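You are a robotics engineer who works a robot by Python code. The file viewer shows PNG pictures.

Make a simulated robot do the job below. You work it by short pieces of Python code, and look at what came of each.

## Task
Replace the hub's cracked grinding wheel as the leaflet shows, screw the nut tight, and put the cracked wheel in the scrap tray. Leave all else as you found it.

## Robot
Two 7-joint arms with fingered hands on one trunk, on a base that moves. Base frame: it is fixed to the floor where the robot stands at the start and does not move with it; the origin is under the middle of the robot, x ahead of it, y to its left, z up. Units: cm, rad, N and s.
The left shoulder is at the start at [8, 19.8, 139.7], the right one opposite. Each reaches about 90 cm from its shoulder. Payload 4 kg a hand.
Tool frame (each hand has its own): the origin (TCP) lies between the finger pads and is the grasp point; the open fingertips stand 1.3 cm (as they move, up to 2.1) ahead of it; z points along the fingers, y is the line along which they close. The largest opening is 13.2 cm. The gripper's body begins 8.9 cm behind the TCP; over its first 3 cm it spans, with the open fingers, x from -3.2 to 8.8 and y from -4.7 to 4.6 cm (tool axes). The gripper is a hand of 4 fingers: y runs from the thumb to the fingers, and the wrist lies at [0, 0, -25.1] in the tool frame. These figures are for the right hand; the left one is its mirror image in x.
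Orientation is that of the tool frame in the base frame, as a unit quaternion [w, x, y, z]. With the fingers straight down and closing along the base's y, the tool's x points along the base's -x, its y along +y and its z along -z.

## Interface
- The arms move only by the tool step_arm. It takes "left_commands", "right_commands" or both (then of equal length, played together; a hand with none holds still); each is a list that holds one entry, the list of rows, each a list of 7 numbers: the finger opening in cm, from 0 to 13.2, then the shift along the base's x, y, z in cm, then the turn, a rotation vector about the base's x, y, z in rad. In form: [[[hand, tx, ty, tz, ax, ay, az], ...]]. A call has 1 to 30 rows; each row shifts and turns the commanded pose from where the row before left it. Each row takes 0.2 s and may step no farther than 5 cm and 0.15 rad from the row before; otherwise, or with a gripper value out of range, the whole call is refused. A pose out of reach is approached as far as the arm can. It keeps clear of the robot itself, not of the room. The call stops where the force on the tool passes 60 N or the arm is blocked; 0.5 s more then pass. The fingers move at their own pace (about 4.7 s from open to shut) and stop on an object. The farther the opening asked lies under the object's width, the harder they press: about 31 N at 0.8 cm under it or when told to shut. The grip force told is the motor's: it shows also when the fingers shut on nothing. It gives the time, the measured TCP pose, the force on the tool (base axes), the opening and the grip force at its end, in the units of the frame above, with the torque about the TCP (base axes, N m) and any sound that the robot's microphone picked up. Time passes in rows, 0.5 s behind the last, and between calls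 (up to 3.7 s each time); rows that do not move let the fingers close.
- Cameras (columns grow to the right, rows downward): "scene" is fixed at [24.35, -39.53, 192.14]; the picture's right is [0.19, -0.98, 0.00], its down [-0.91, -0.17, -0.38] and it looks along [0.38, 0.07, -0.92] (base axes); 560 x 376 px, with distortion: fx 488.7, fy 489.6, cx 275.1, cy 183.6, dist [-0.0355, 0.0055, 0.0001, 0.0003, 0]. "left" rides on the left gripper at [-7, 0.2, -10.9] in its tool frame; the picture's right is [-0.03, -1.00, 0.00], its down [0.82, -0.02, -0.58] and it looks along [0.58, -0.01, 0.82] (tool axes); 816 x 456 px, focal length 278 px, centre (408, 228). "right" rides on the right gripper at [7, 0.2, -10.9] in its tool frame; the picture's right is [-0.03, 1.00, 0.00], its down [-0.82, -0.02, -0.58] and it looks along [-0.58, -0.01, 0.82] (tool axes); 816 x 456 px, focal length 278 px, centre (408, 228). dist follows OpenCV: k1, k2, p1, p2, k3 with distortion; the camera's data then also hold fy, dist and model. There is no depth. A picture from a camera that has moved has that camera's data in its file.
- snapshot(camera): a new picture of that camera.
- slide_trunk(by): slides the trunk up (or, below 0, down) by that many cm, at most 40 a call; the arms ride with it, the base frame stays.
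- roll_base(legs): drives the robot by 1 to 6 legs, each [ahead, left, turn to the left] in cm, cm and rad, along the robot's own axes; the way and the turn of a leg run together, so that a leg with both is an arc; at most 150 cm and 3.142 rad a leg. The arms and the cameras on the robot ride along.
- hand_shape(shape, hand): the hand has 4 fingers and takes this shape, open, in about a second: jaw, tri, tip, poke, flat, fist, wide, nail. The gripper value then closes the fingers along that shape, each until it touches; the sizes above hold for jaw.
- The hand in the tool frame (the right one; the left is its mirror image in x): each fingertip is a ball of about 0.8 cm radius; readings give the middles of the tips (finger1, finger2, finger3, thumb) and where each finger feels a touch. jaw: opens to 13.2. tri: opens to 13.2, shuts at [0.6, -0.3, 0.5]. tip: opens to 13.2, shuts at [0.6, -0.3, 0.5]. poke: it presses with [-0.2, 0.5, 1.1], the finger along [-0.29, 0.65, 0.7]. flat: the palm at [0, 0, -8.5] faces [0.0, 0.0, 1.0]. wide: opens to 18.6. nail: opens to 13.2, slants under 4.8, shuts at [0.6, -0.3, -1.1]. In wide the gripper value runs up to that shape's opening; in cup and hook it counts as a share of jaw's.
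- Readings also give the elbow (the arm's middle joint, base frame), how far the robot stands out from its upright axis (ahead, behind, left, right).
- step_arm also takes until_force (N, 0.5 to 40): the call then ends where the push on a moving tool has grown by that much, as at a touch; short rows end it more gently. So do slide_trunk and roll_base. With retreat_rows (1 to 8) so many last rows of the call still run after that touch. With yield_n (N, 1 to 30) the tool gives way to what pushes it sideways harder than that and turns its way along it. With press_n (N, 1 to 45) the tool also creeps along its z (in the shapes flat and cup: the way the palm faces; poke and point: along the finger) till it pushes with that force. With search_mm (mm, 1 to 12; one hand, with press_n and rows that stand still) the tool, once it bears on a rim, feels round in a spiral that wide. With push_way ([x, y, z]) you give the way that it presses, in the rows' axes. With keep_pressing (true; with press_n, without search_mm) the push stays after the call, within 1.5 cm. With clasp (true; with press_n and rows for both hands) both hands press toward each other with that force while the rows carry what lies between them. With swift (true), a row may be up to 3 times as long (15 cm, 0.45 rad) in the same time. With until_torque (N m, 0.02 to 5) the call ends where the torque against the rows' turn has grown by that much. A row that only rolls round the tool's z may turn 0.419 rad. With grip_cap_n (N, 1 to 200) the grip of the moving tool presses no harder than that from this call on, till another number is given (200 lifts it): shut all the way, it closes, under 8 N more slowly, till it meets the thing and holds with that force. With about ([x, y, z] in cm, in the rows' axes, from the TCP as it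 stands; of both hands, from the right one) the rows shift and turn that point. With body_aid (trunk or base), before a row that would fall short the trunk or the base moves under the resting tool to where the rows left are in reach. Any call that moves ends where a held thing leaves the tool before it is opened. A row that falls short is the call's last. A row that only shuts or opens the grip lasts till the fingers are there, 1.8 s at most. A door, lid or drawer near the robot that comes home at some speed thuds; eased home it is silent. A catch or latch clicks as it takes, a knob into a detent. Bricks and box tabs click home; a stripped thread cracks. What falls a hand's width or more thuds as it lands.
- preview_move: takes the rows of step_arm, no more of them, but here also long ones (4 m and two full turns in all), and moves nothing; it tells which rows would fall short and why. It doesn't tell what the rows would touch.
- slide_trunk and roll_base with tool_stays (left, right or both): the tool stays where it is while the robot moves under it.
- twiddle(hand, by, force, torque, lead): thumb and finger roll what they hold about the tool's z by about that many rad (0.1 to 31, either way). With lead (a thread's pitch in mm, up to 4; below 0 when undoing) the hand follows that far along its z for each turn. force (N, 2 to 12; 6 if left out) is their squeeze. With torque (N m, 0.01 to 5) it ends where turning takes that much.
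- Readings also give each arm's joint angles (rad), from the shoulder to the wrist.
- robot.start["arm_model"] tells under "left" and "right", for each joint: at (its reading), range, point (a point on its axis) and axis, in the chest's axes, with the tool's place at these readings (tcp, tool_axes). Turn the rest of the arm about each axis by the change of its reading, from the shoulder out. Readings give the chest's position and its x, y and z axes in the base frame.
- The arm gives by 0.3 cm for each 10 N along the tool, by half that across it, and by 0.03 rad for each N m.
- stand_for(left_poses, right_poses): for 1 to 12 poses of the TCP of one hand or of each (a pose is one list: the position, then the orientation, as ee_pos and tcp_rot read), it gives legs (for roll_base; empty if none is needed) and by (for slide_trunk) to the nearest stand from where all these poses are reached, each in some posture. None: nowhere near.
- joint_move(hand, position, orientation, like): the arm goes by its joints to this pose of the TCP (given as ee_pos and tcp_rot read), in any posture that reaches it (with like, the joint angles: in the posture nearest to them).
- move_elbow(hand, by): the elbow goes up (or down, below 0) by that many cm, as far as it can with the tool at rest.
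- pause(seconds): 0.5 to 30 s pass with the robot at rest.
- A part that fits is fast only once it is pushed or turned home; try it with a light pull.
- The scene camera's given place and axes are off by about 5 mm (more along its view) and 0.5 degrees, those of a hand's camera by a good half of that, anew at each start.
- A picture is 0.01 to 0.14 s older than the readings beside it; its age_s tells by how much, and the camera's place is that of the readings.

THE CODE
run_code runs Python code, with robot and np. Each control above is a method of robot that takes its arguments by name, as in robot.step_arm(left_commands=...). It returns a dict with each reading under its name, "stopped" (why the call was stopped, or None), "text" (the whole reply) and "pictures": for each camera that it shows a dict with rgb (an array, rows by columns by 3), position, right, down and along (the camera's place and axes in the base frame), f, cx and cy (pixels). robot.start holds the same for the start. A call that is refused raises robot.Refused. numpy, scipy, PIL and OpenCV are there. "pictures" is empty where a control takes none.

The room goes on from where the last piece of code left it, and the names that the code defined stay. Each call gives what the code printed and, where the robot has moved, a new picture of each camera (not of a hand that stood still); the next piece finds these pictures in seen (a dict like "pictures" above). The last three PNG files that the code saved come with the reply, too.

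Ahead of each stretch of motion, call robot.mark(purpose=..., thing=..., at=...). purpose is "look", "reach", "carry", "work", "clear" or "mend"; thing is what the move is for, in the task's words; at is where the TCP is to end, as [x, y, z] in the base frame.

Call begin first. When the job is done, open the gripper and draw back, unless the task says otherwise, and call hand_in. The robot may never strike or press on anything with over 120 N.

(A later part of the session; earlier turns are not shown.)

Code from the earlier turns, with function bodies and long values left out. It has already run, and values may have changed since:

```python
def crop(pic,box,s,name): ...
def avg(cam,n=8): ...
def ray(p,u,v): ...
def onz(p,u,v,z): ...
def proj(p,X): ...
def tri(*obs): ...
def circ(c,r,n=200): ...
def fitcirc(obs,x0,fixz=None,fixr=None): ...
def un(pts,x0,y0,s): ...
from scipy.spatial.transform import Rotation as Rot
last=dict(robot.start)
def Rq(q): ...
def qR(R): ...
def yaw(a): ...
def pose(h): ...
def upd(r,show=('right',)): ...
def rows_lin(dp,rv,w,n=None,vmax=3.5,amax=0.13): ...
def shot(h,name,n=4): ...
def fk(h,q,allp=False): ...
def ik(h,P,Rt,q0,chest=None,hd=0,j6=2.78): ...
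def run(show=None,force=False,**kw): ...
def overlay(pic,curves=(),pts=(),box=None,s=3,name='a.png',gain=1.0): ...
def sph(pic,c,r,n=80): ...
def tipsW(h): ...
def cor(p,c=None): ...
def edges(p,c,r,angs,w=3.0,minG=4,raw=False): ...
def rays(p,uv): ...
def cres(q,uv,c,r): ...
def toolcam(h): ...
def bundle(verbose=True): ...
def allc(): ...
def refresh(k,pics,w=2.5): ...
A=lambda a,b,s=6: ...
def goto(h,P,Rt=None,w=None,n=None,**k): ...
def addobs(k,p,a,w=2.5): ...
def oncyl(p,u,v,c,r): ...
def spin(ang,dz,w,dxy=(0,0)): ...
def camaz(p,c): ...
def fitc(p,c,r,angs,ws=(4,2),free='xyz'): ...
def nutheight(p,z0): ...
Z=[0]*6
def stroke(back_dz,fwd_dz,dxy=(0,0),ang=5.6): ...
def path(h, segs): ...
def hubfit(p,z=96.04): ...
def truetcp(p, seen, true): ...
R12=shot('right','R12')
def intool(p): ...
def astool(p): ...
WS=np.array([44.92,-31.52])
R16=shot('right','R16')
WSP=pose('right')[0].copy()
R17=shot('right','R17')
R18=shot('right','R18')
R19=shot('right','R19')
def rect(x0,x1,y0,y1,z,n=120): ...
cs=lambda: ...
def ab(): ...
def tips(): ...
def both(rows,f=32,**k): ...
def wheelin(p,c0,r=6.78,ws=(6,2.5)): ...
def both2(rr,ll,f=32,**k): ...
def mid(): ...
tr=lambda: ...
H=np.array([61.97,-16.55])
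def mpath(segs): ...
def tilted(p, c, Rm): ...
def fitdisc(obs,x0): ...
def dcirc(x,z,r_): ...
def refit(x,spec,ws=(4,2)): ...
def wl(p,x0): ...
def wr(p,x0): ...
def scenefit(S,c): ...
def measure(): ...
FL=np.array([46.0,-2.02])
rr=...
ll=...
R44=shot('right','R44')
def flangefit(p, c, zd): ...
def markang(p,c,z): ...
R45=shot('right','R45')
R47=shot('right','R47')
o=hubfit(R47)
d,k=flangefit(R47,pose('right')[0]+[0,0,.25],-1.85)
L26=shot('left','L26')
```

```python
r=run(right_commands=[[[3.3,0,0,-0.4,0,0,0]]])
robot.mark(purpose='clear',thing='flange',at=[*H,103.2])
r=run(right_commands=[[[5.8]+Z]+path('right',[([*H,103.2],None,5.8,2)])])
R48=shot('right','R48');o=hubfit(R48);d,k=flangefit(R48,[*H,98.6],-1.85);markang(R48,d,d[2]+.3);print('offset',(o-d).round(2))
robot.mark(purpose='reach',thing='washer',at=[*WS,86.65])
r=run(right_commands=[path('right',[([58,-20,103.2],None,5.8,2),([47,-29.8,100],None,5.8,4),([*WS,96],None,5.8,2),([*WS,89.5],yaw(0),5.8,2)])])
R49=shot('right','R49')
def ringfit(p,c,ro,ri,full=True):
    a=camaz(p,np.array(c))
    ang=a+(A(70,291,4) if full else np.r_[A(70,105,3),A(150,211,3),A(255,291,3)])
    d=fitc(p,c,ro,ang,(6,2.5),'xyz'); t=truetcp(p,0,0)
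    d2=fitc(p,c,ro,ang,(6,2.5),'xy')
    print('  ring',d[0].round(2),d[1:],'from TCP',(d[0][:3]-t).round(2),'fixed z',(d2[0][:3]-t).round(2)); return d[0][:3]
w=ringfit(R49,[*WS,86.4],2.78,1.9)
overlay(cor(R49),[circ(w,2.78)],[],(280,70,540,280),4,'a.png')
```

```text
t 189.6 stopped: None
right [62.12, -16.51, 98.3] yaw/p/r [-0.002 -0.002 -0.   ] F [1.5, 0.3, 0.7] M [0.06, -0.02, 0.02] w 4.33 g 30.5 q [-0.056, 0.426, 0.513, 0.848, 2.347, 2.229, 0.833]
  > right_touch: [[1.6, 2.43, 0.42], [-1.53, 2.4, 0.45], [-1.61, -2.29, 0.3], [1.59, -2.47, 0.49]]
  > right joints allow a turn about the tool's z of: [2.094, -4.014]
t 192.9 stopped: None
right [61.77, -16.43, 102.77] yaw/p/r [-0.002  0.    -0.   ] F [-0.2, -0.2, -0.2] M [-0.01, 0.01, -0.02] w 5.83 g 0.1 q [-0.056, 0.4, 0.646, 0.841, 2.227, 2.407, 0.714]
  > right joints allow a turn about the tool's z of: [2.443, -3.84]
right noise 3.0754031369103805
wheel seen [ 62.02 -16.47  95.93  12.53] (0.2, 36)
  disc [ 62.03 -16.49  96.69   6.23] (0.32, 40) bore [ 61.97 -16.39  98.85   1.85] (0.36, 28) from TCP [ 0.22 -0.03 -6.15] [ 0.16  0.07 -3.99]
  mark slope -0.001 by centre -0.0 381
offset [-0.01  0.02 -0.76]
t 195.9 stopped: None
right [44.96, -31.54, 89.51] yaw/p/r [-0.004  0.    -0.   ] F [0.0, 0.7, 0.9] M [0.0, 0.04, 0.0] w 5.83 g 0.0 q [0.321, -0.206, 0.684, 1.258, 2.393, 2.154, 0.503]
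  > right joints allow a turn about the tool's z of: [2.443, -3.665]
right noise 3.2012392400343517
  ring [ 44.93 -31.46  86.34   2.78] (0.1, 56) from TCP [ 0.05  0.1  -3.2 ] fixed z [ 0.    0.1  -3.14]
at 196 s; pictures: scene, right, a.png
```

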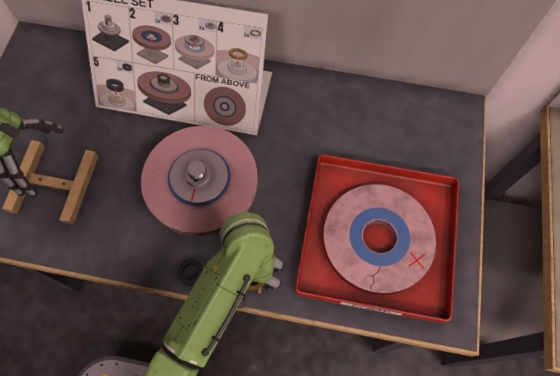

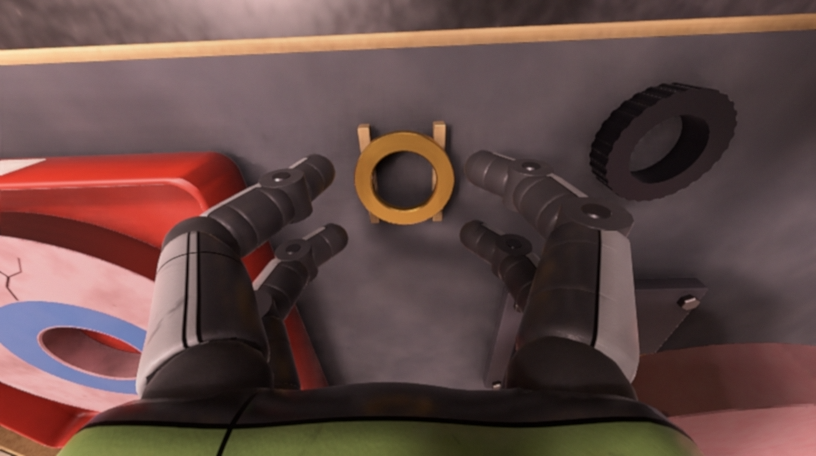

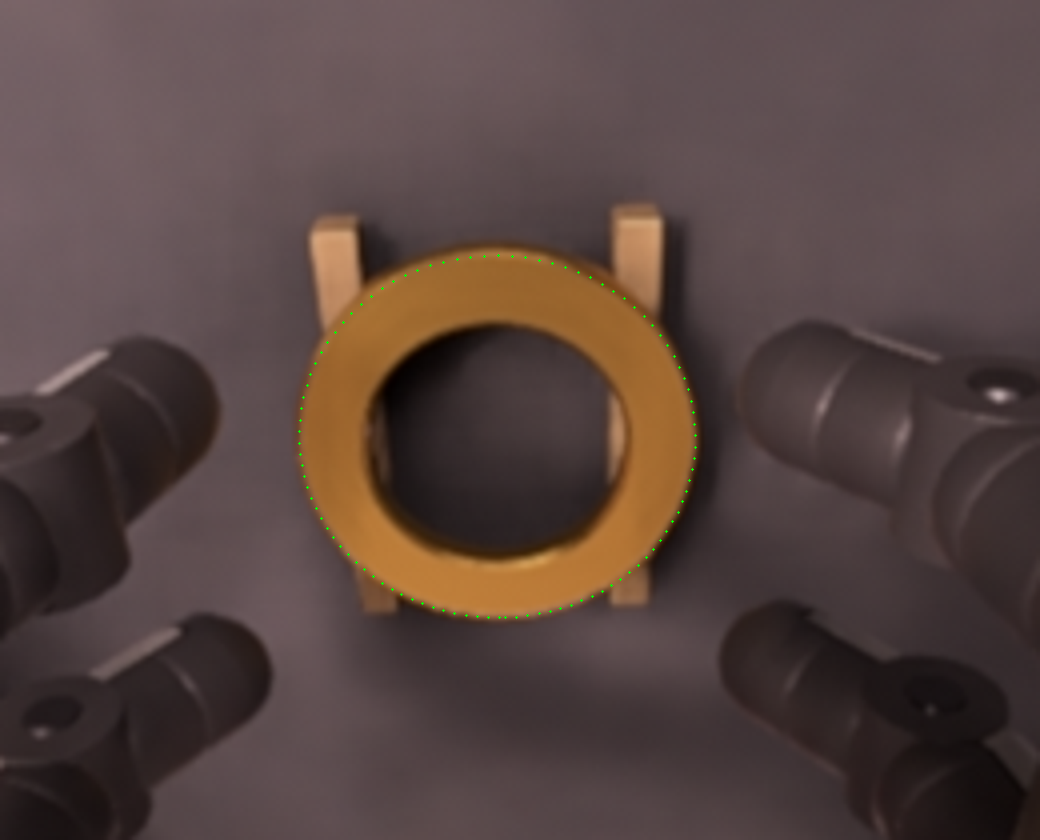

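```python
print('ref');ringfit(R16,WSP+[0,0,-.3],2.78,1.9,False)
r=run(right_commands=[rows_lin([0.02,0.08,-2.2],[0,0,0],5.4,2)+rows_lin([0,0,-0.7],[0,0,0],5.4,1)+[[3.2]+Z]*2],grip_cap_n=10); tips()
R50=shot('right','R50');w=ringfit(R50,pose('right')[0]+[0,0,-.3],2.78,1.9,False)
crop(R50,(280,70,540,280),4,'a.png')
```

```text
ref
  ring [ 44.86 -31.5   86.36   2.78] (0.08, 45) from TCP [ 0.07  0.04 -0.31] fixed z [ 0.09  0.04 -0.32]
t 198.6 stopped: None
right [45.02, -31.45, 86.56] yaw/p/r [-0.002  0.    -0.   ] F [-0.1, 0.8, 1.6] M [0.03, -0.03, 0.03] w 4.24 g 10.0 q [0.321, -0.168, 0.602, 1.227, 2.461, 2.037, 0.569]
  > left_mean force: [0.12, -0.09, 0.3]
  > right_mean force: [-0.06, 0.38, 0.45]
  > right_touch: [[1.57, 2.32, 0.54], [-1.66, 2.39, 0.59], [-1.57, -2.31, 0.54], [1.53, -2.33, 0.58]]
  > right joints allow a turn about the tool's z of: [2.443, -3.665]
right [[1.75, 2.79, 0.49], [-1.7, 2.89, 0.47], [-1.75, -2.85, 0.58], [1.72, -2.79, 0.5]]
left [[-1.82, 7.37, 0.52], [1.74, 7.39, 0.52], [1.8, -7.36, 0.49], [-1.87, -7.33, 0.52]]
right noise 4.583212937573471
  ring [ 44.93 -31.57  86.38   2.78] (0.1, 45) from TCP [-0.02  0.02 -0.18] fixed z [ 0.08  0.01 -0.3 ]
at 199 s; pictures: scene, right, a.png
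```

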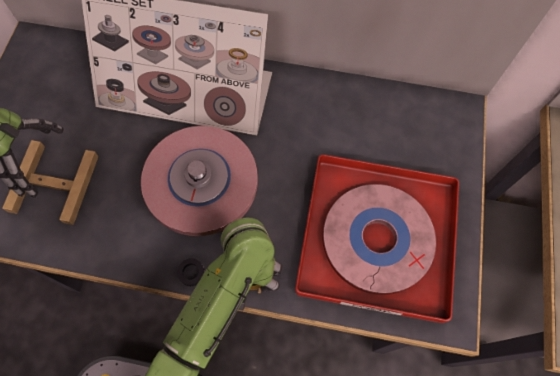

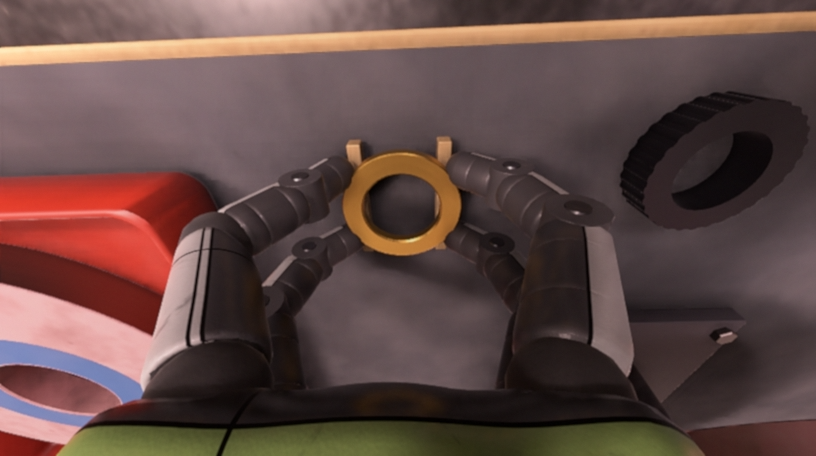

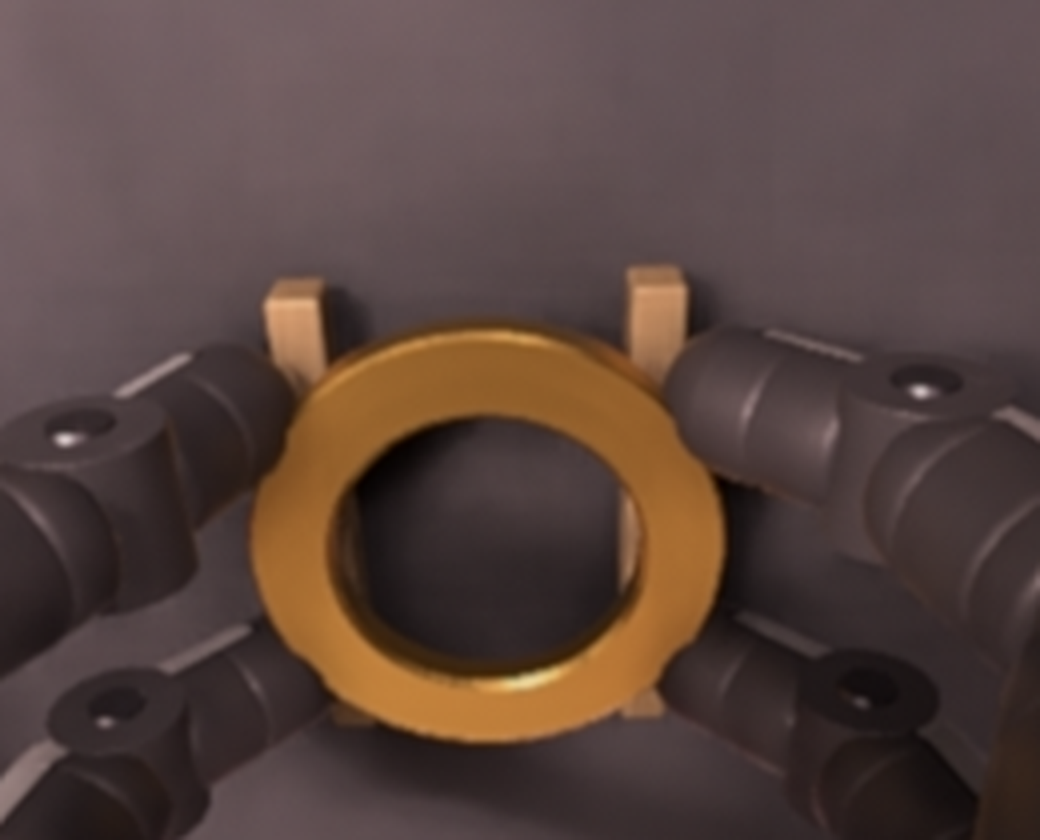

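```python
robot.mark(purpose='carry',thing='washer',at=[*H,99.4])
r=run(right_commands=[rows_lin([0,0,1.6],[0,0,0],3.2,3)])
R51=shot('right','R51');w=ringfit(R51,pose('right')[0]+[0,0,-.2],2.78,1.9,False)
if abs(w[2]-pose('right')[0][2]+.25)<0.25 and last['right_width']>3.9:
    r=run(right_commands=[path('right',[([*WS,96],None,3.2,3),([47,-29.8,100],None,3.2,2),([57,-21,102.8],None,3.2,4),([61,-17.4,102.8],None,3.2,2),([*H,102.0],yaw(0),3.2,2)])])
    R52=shot('right','R52');o=hubfit(R52);w=ringfit(R52,pose('right')[0]+[0,0,-.2],2.78,1.9,False);print('offset',(o-w).round(2))
    print('stud',fitc(R52,[*o[:2],o[2]+4.62],1.75,A(-65,66,5),(3,2),'xy'))
    crop(R52,(280,70,540,280),5,'a.png')
```

```text
t 199.7 stopped: None
right [45.01, -31.62, 88.1] yaw/p/r [-0.002  0.    -0.   ] F [0.4, 0.1, -0.4] M [0.01, -0.01, 0.0] w 4.16 g 10.0 q [0.321, -0.185, 0.642, 1.246, 2.424, 2.1, 0.534]
  > right_touch: [[1.54, 2.35, 0.55], [-1.53, 2.3, 0.53], [-1.55, -2.44, 0.4], [1.53, -2.42, 0.45]]
  > right joints allow a turn about the tool's z of: [2.443, -3.665]
right noise 4.087650088731686
  ring [ 45.03 -31.6   87.89   2.78] (0.09, 45) from TCP [ 0.01  0.01 -0.22] fixed z [-0.    0.01 -0.21]
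t 203.3 stopped: None
right [62.0, -16.67, 102.01] yaw/p/r [ 0.006 -0.    -0.002] F [-0.4, 0.2, -1.0] M [0.03, -0.01, 0.0] w 4.17 g 10.1 q [-0.056, 0.426, 0.564, 0.89, 2.232, 2.396, 0.712]
  > right_touch: [[1.48, 2.25, 0.43], [-1.49, 2.32, 0.53], [-1.5, -2.38, 0.53], [1.5, -2.41, 0.51]]
  > right joints allow a turn about the tool's z of: [2.269, -4.014]
right noise 6.573911815684989
wheel seen [ 61.99 -16.5   95.91  12.53] (0.14, 36)
  ring [ 61.8  -16.54 101.8    2.78] (0.11, 44) from TCP [-0.12  0.01 -0.14] fixed z [-0.12  0.01 -0.13]
offset [ 0.19  0.05 -5.89]
stud (array([ 61.88267248, -16.5381832 , 100.52714059,   1.75      ]), 0.14, 24)
at 203 s; pictures: scene, right, a.png
```

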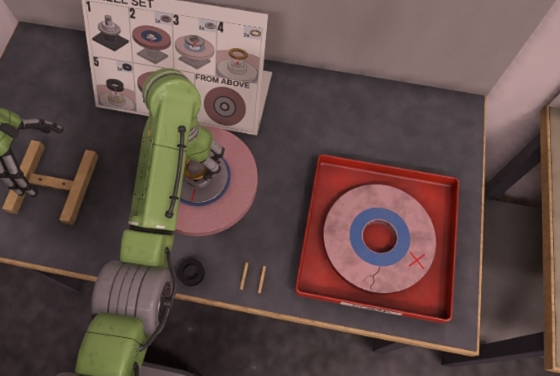

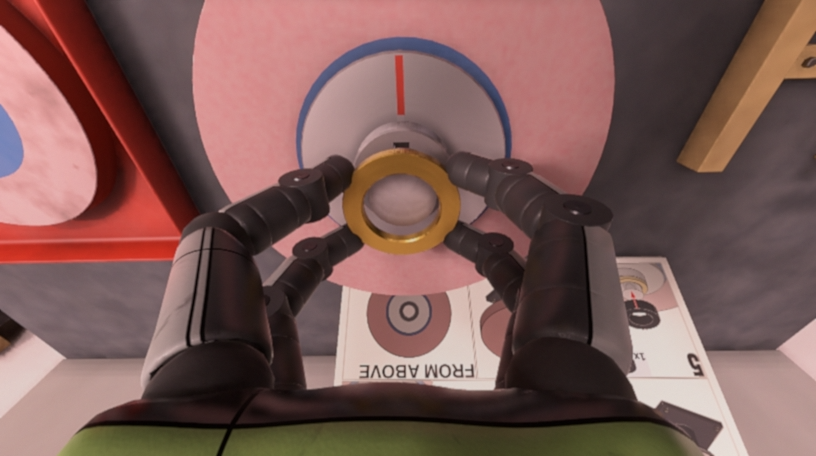

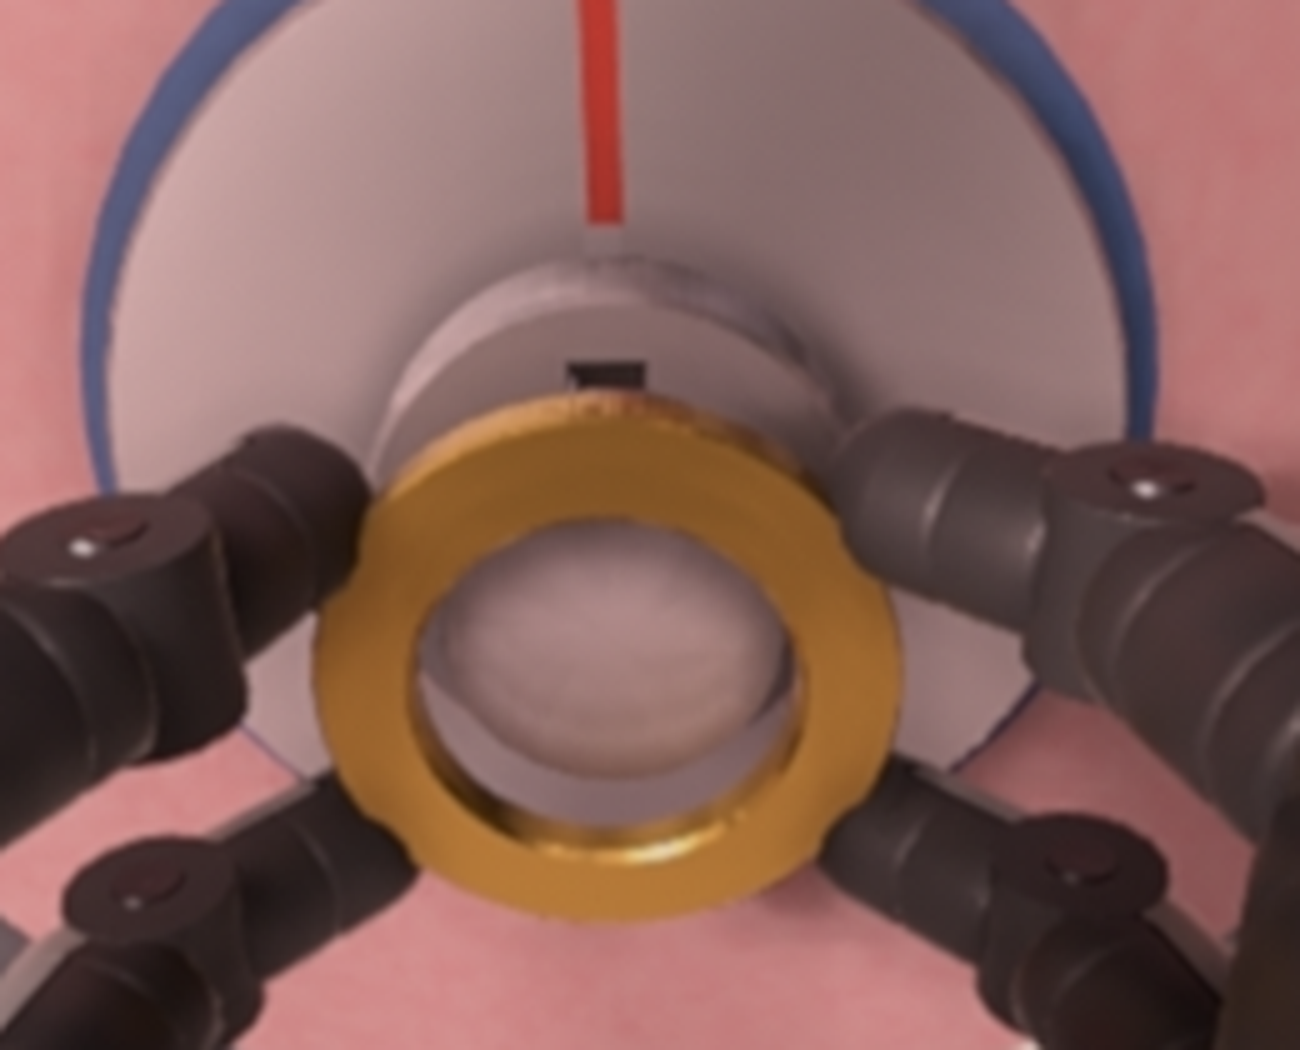

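```python
r=run(right_commands=[rows_lin([0.1,0.02,-0.3],[0,0,0],3.2,1)+rows_lin([0,0,-2.7],[0,0,0],3.2,11)],until_force=2.5)
R53=shot('right','R53');o=hubfit(R53);w=ringfit(R53,pose('right')[0]+[0,0,-.2],2.78,1.9,False);print('offset',(o-w).round(2))
crop(R53,(280,70,540,280),5,'a.png')
```

```text
t 206.2 stopped: stopped in row 12 (right hand): the force on the tool changed by as much as was asked; the commanded pose now lies on the row's line, as far along as the tool got
right [62.0, -16.49, 99.46] yaw/p/r [ 0.006 -0.    -0.002] F [-0.9, 0.3, 0.8] M [0.01, 0.02, -0.03] w 4.15 g 10.0 q [-0.056, 0.445, 0.485, 0.894, 2.299, 2.3, 0.778]
  > right_touch: [[1.5, 2.24, 0.51], [-1.47, 2.35, 0.56], [-1.56, -2.42, 0.55], [1.56, -2.41, 0.5]]
  > right joints allow a turn about the tool's z of: [2.269, -4.014]
  > stopped in row 12 (right hand): the force on the tool changed by as much as was asked; the commanded pose now lies on the row's line, as far along as the tool got
right noise 5.032810829763397
wheel seen [ 61.93 -16.44  96.03  12.53] (0.14, 35)
  ring [ 61.84 -16.47  99.33   2.78] (0.52, 45) from TCP [-0.12 -0.04 -0.24] fixed z [-0.06 -0.04 -0.31]
offset [ 0.09  0.03 -3.3 ]
at 206 s; pictures: scene, right, a.png
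```

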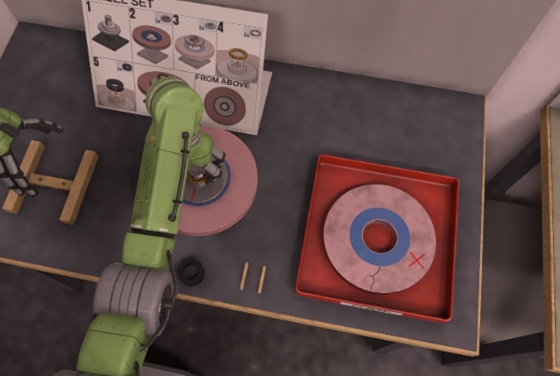

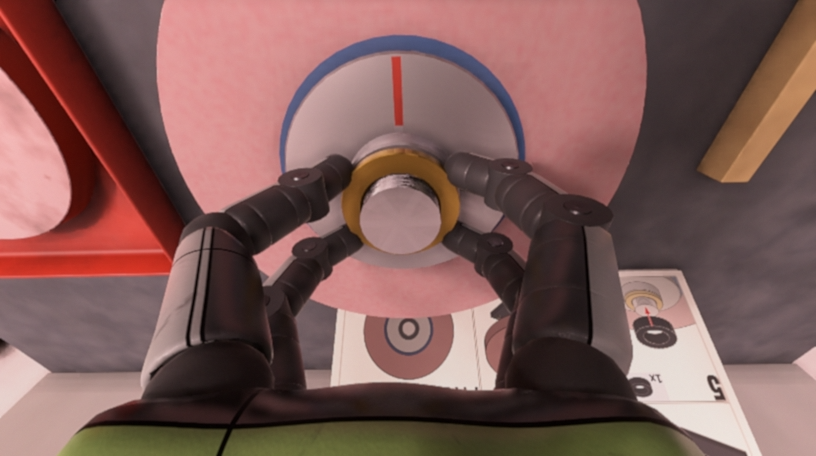

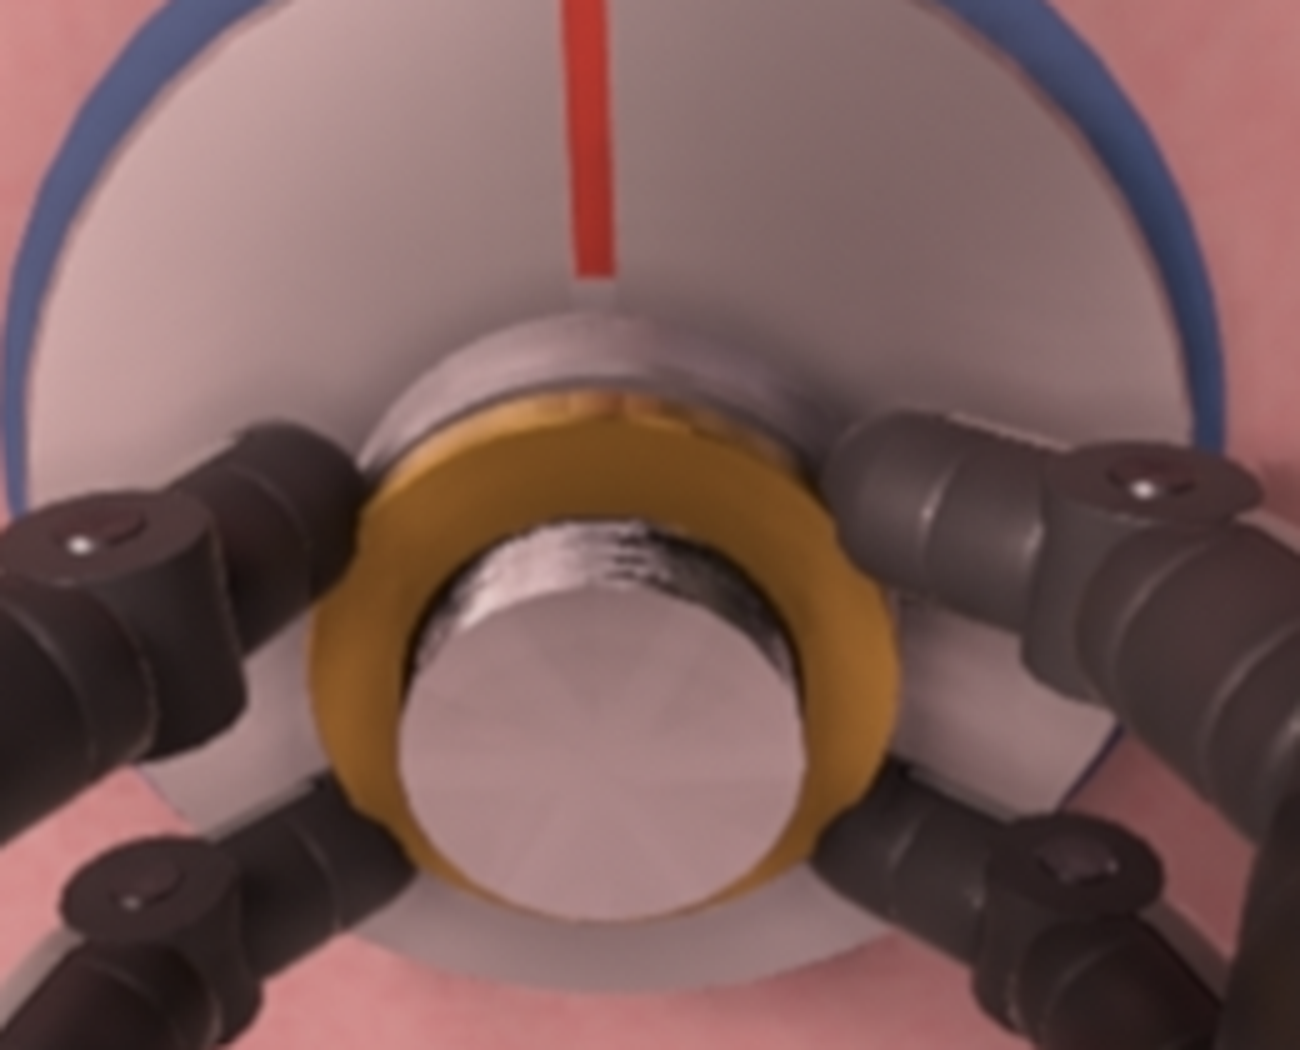

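```python
robot.mark(purpose='clear',thing='washer',at=[*H,103.2])
r=run(right_commands=[[[5.8]+Z]+path('right',[([*H,103.2],None,5.8,2)])])
R54=shot('right','R54');o=hubfit(R54);w=ringfit(R54,[*H,99.25],2.78,1.9);print('offset',(o-w).round(2)); crop(R54,(300,30,510,250),5,'b.png')
print('ref');o=hubfit(R12);w=ringfit(R12,[*H,99.25],2.78,1.9);print('offset',(o-w).round(2))
NUT=np.array([43.55,-18.07])
robot.mark(purpose='reach',thing='nut',at=[*NUT,86.35])
r=run(right_commands=[path('right',[([56,-17,103.2],None,6,2),([46.5,-17.8,100.5],None,6,3),([*NUT,97.5],None,6,2),([*NUT,89.5],yaw(0),6,3)])],grip_cap_n=200)
R55=shot('right','R55');w=ringfit(R55,[*NUT,86.65],2.9,1.9)
overlay(cor(R55),[circ(w,2.9)],[],(280,70,540,280),4,'a.png',1.6)
L27=shot('left','L27'); crop(L27,(380,300,490,390),9,'c.png')
```

```text
t 208.1 stopped: None
right [61.99, -16.41, 103.29] yaw/p/r [ 0.006 -0.002 -0.002] F [-0.5, -0.4, 0.1] M [0.04, 0.0, 0.0] w 5.8 g 0.1 q [-0.056, 0.428, 0.592, 0.883, 2.199, 2.44, 0.681]
  > right joints allow a turn about the tool's z of: [2.443, -3.84]
right noise 1.4116886066938328
wheel seen [ 61.95 -16.44  95.92  12.53] (0.12, 35)
  ring [ 61.86 -16.48  99.07   2.78] (0.8, 52) from TCP [-0.09  0.01 -4.07] fixed z [-0.25  0.01 -3.89]
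offset [ 0.09  0.04 -3.15]
ref
wheel seen [ 62.01 -16.52  96.02  12.53] (0.15, 35)
  ring [ 62.03 -16.55  99.17   2.78] (0.56, 47) from TCP [ 0.15 -0.08 -0.49] fixed z [ 0.07 -0.07 -0.41]
offset [-0.02  0.03 -3.15]
t 210.6 stopped: None
right [43.46, -18.22, 89.46] yaw/p/r [-0.002  0.004  0.002] F [-0.3, 0.3, 0.0] M [0.0, 0.01, -0.02] w 5.99 g 0.0 q [-0.035, -0.309, 0.667, 1.407, 2.363, 2.203, 0.827]
  > right joints allow a turn about the tool's z of: [2.269, -4.014]
right noise 1.125722518073091
  ring [ 43.57 -17.87  86.82   2.9 ] (0.29, 48) from TCP [-0.01  0.34 -2.75] fixed z [ 0.12  0.34 -2.92]
left noise 4.136400043370554
at 211 s; pictures: scene, right, b.png, a.png, c.png
```

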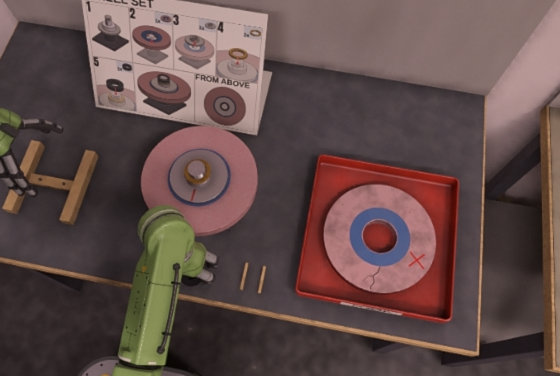

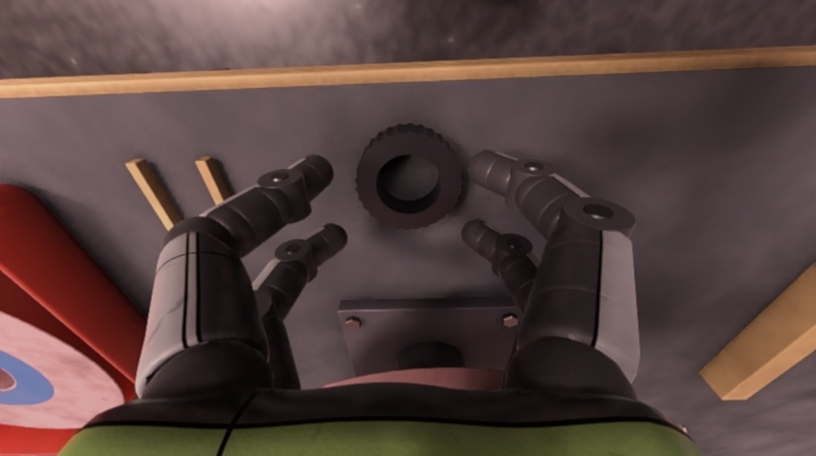

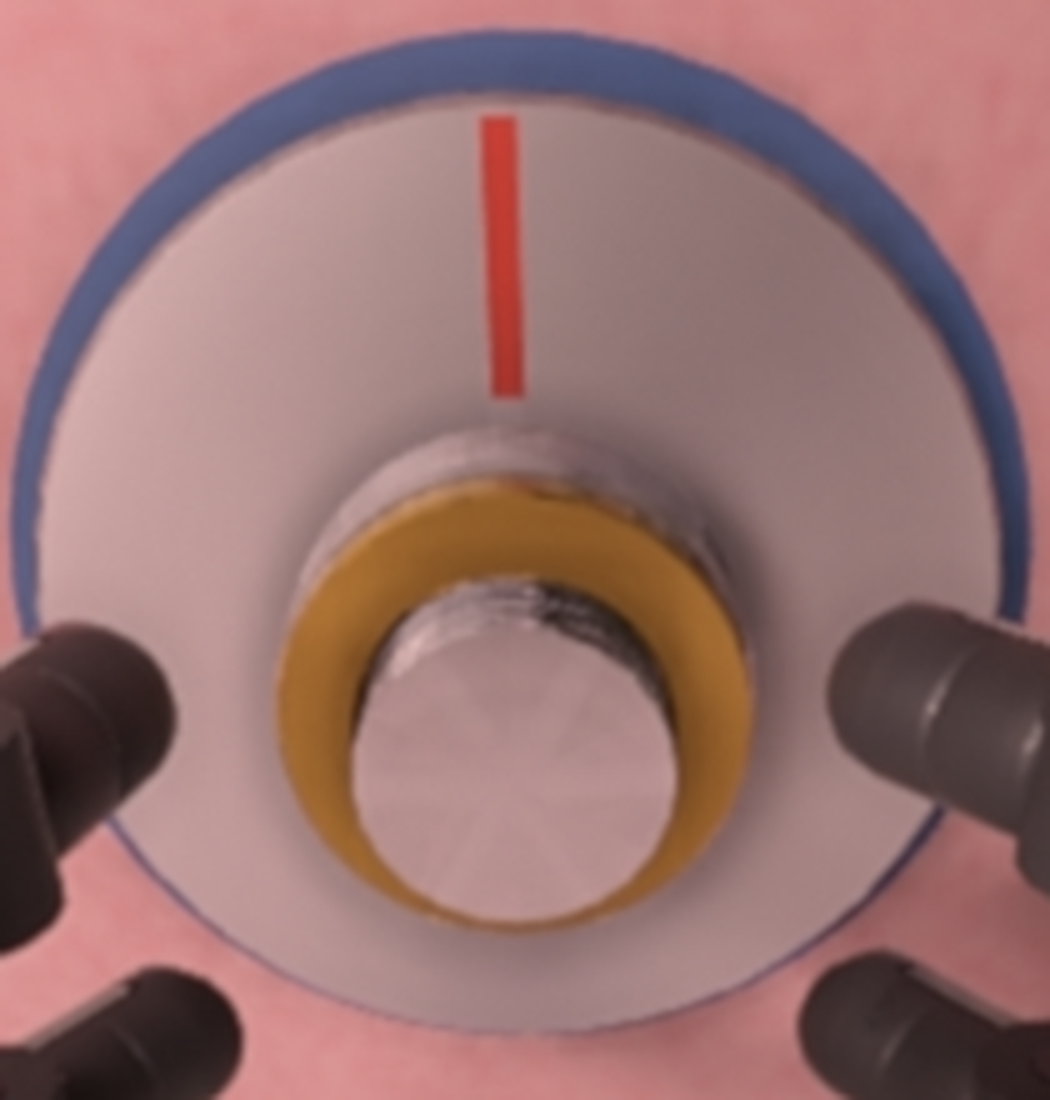

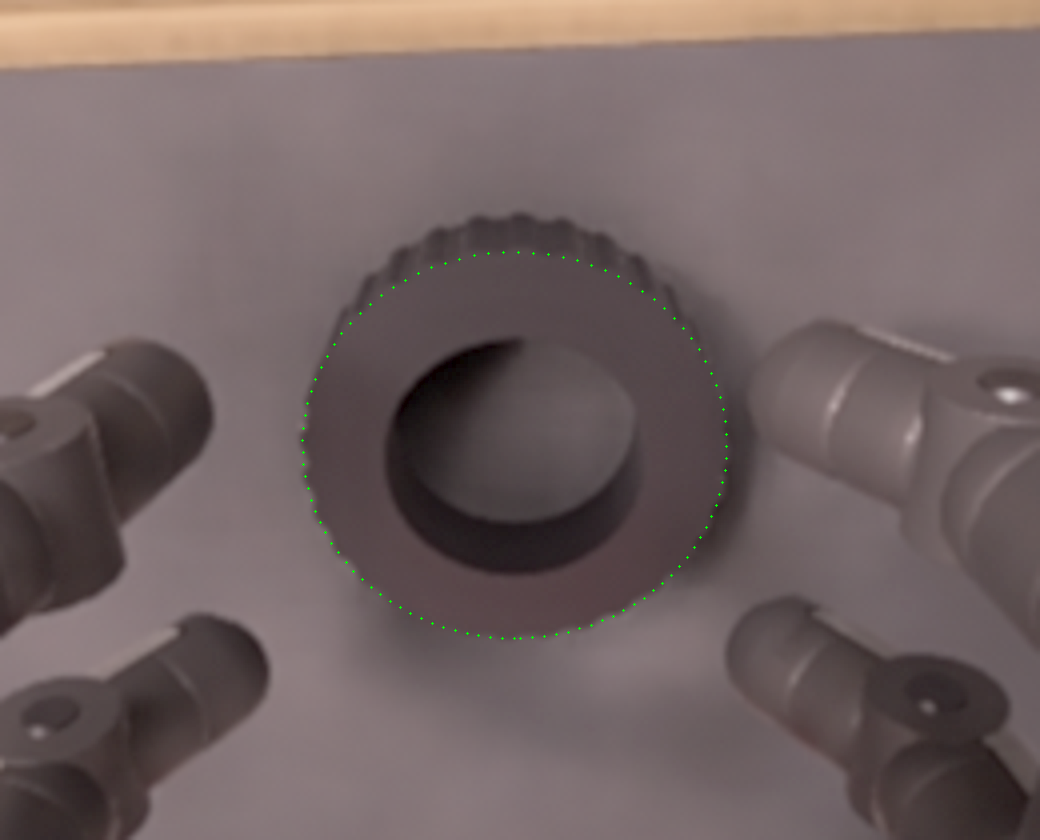

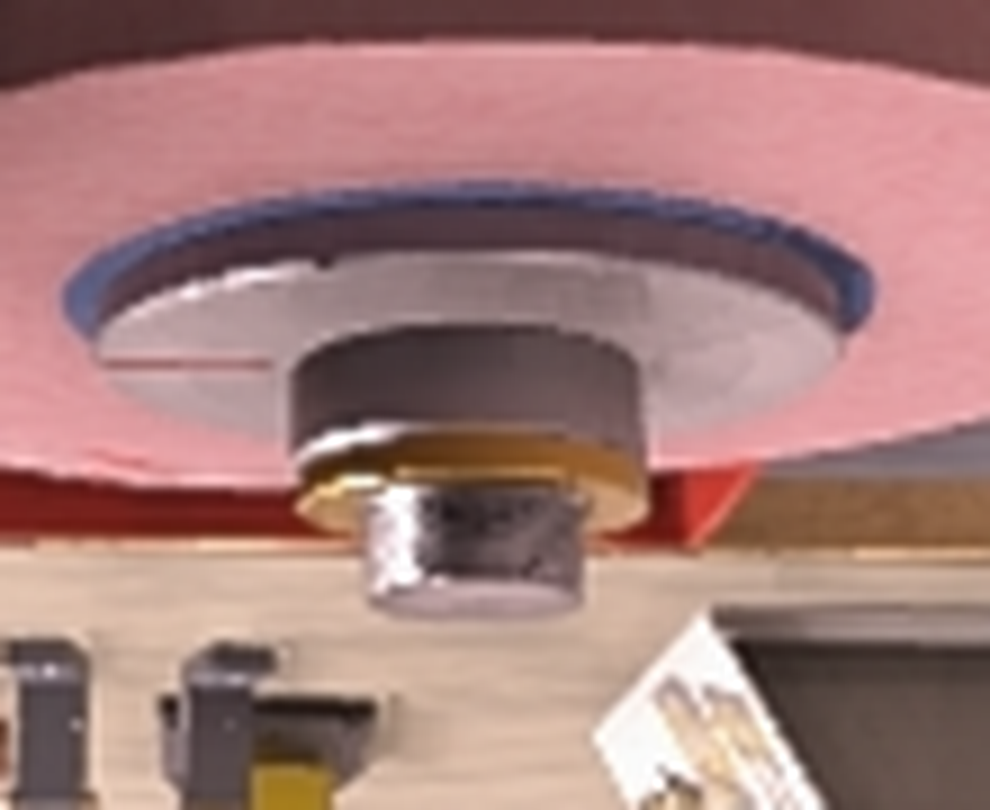

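```python
r=run(right_commands=[rows_lin([0.05,0.32,-2.3],[0,0,0],5.8,2)+rows_lin([0,0,-0.8],[0,0,0],5.8,1)+[[3.4]+Z]*2]); tips()
R56=shot('right','R56');w=ringfit(R56,pose('right')[0]+[0,0,.4],2.9,1.9,False)
if last['right_grip_force']>25 and 4.1<last['right_width']<4.5:
    robot.mark(purpose='carry',thing='nut',at=[*H,101.3])
    p=pose('right')[0]
    r=run(right_commands=[path('right',[(p+[0,0,1.5],None,3.4,1),([*NUT,98.5],0.58,3.4,4),([46,-17.8,101.5],0.44,3.4,3),([58.5,-16.8,103.8],1.6,3.4,11),([*H,102.6],0.58,3.4,4)])])
    R57=shot('right','R57');n_,o_=nutheight(R57,103.0)
    crop(R57,(280,70,540,280),5,'a.png')
    L28=shot('left','L28'); crop(L28,(380,310,490,410),9,'c.png')
```

```text
t 212.4 stopped: None
right [43.45, -17.9, 86.31] yaw/p/r [-0.002  0.002  0.002] F [0.7, -0.2, 0.2] M [0.0, -0.01, -0.03] w 4.32 g 31.0 q [-0.045, -0.269, 0.578, 1.372, 2.44, 2.072, 0.915]
  > left_mean force: [-0.25, 0.0, 0.03]
  > right_mean force: [-0.15, 0.06, 0.27]
  > right_touch: [[1.61, 2.47, 0.41], [-1.5, 2.41, 0.36], [-1.56, -2.32, 0.39], [1.74, -2.41, 0.4]]
  > right joints allow a turn about the tool's z of: [2.094, -4.014]
right [[1.73, 2.89, 0.38], [-1.88, 2.83, 0.42], [-1.87, -2.77, 0.42], [1.92, -2.77, 0.41]]
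left [[-1.82, 7.37, 0.52], [1.74, 7.39, 0.52], [1.8, -7.36, 0.49], [-1.87, -7.33, 0.52]]
right noise 1.4912156465188857
  ring [ 43.43 -17.81  86.68   2.9 ] (0.46, 33) from TCP [-0.13  0.05  0.4 ] fixed z [-0.15  0.04  0.43]
t 217.5 stopped: None
right [62.16, -16.42, 102.63] yaw/p/r [-3.082  0.004  0.004] F [-0.9, 0.4, -2.2] M [-0.04, 0.02, 0.03] w 4.35 g 30.9 q [-0.054, 0.326, 1.028, 0.372, 2.405, 2.136, -2.316]
  > right_touch: [[1.66, 2.47, 0.39], [-1.61, 2.44, 0.44], [-1.58, -2.4, 0.38], [1.69, -2.35, 0.39]]
  > right joints allow a turn about the tool's z of: [5.585, -0.698]
right noise 5.451237421896831
blot [ 61.91 -16.61  96.     6.79] (0.09, 34) wheel [ 61.86 -16.61  95.98  12.53] (0.11, 36) nut [ 62.13 -16.62 102.95   2.91] (0.41, 71) nut-wheel [ 0.27 -0.01  6.97]
left noise 3.7816322804547093
at 217 s; pictures: scene, right, a.png, c.png
```

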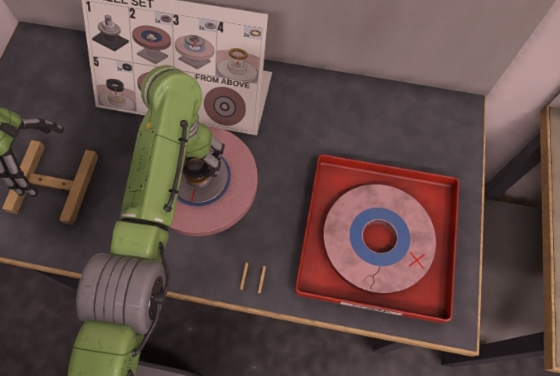

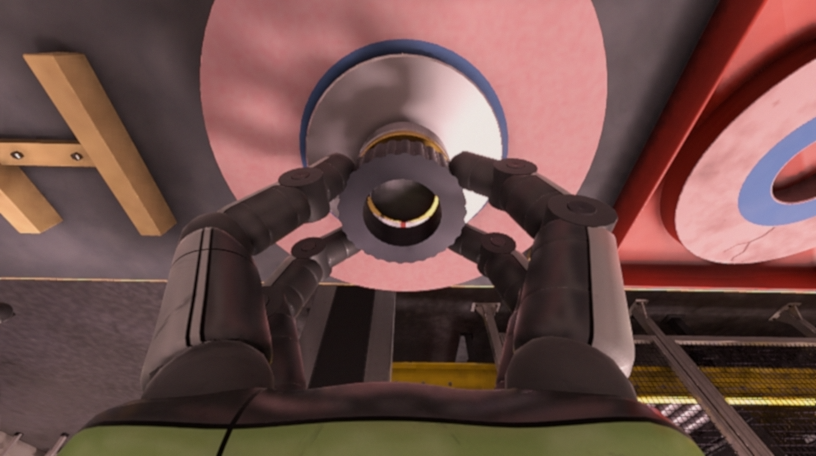

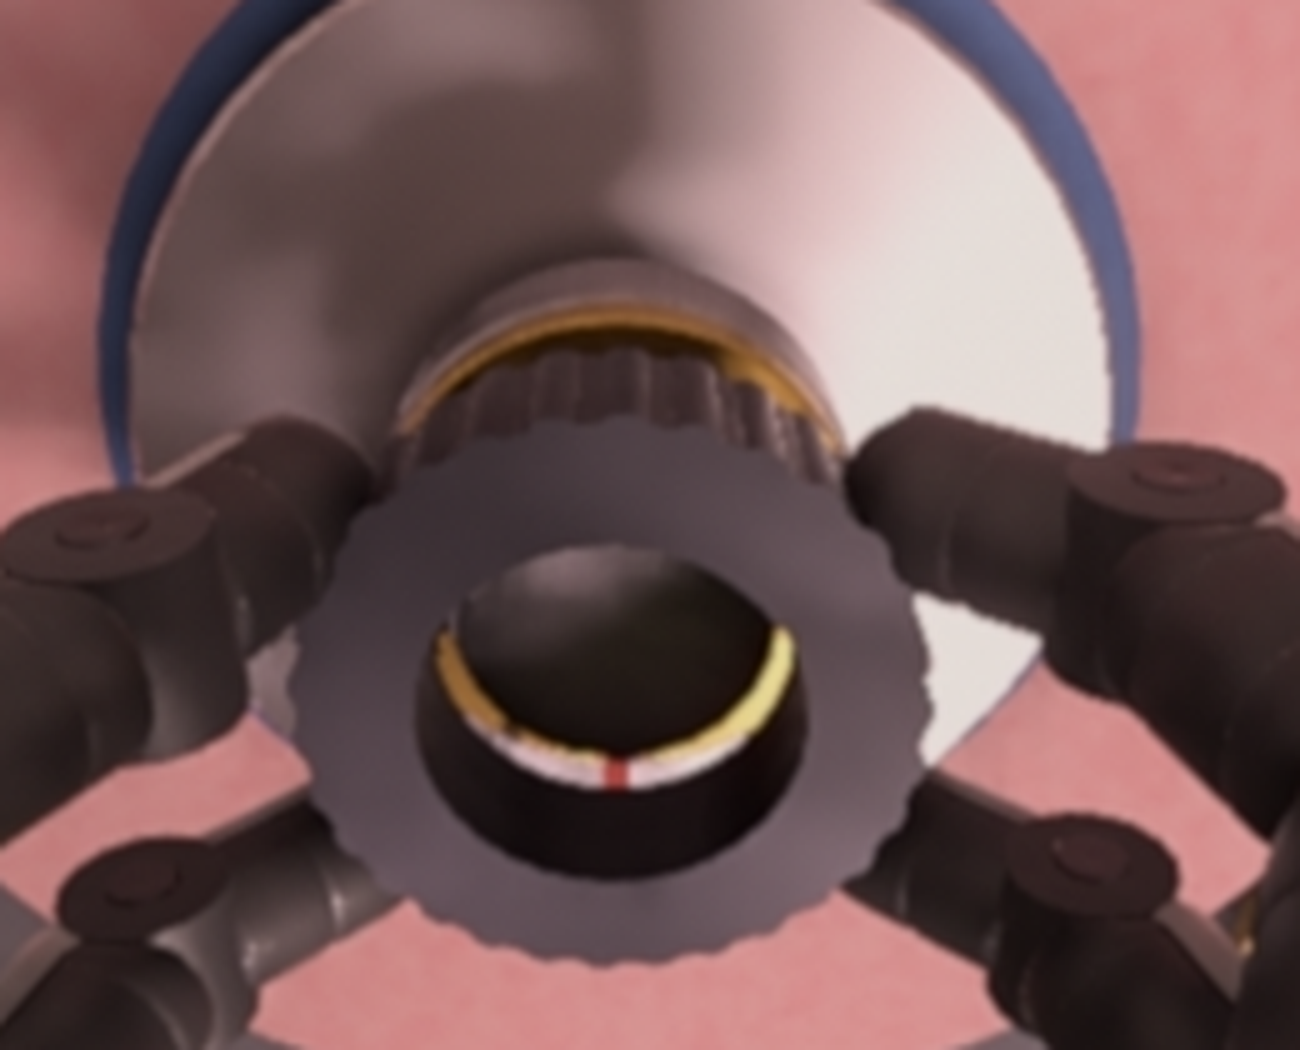

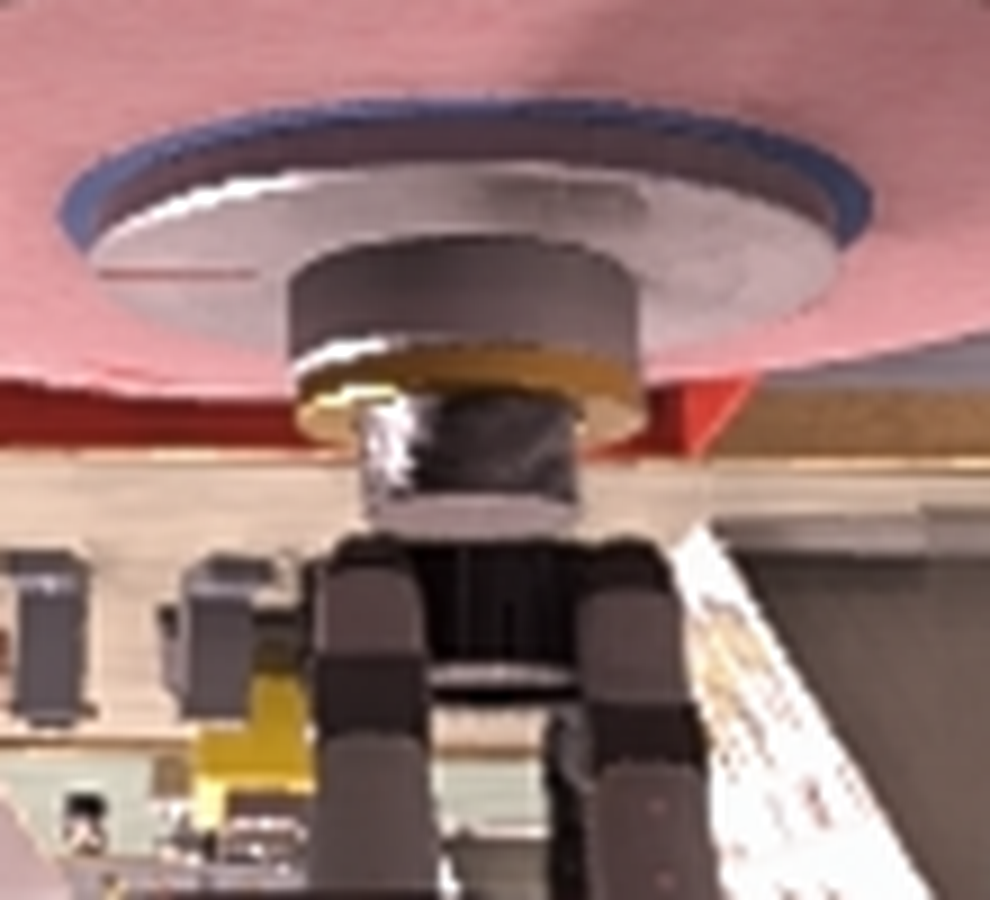

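```python
for P_ in(R17,R48,R54):
    o=hubfit(P_); s_=fitc(P_,[*o[:2],o[2]+4.62],1.75,A(-100,101,5),(3,2),'xy'); print((s_[0][:2]-o[:2]).round(2))
r=run(right_commands=[rows_lin([-0.24,0.02,-0.45],[0,0,0],3.4,2)+rows_lin([0,0,-1.4],[0,0,0],3.4,7)],until_force=5)
R58=shot('right','R58');n_,o_=nutheight(R58,pose('right')[0][2]+.4)
crop(R58,(280,70,540,280),4,'a.png')
L29=shot('left','L29'); crop(L29,(380,310,490,410),9,'c.png')
```

```text
wheel seen [ 62.03 -16.64  95.93  12.53] (0.17, 35)
[-0.03 -0.02]
wheel seen [ 62.02 -16.47  95.93  12.53] (0.2, 36)
[-0.06 -0.01]
wheel seen [ 61.95 -16.44  95.92  12.53] (0.12, 35)
[-0.04 -0.02]
t 219.9 stopped: stopped in row 9 (right hand): the force on the tool changed by as much as was asked; the commanded pose now lies on the row's line, as far along as the tool got
right [61.97, -16.58, 101.21] yaw/p/r [-3.086  0.    -0.   ] F [1.9, 0.5, 0.4] M [-0.04, -0.01, -0.06] w 4.34 g 30.5 q [-0.056, 0.316, 0.998, 0.391, 2.426, 2.101, -2.29]
  > right_touch: [[1.59, 2.47, 0.38], [-1.52, 2.41, 0.39], [-1.58, -2.46, 0.37], [1.58, -2.43, 0.4]]
  > right joints allow a turn about the tool's z of: [5.585, -0.698]
  > stopped in row 9 (right hand): the force on the tool changed by as much as was asked; the commanded pose now lies on the row's line, as far along as the tool got
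right noise 4.062338471860995
blot [ 62.09 -16.55  96.1    6.79] (0.09, 34) wheel [ 62.04 -16.56  96.06  12.53] (0.13, 35) nut [ 62.1  -16.56 101.7    2.91] (0.45, 71) nut-wheel [0.05 0.   5.64]
left noise 4.019105642492504
at 220 s; pictures: scene, right, a.png, c.png
```

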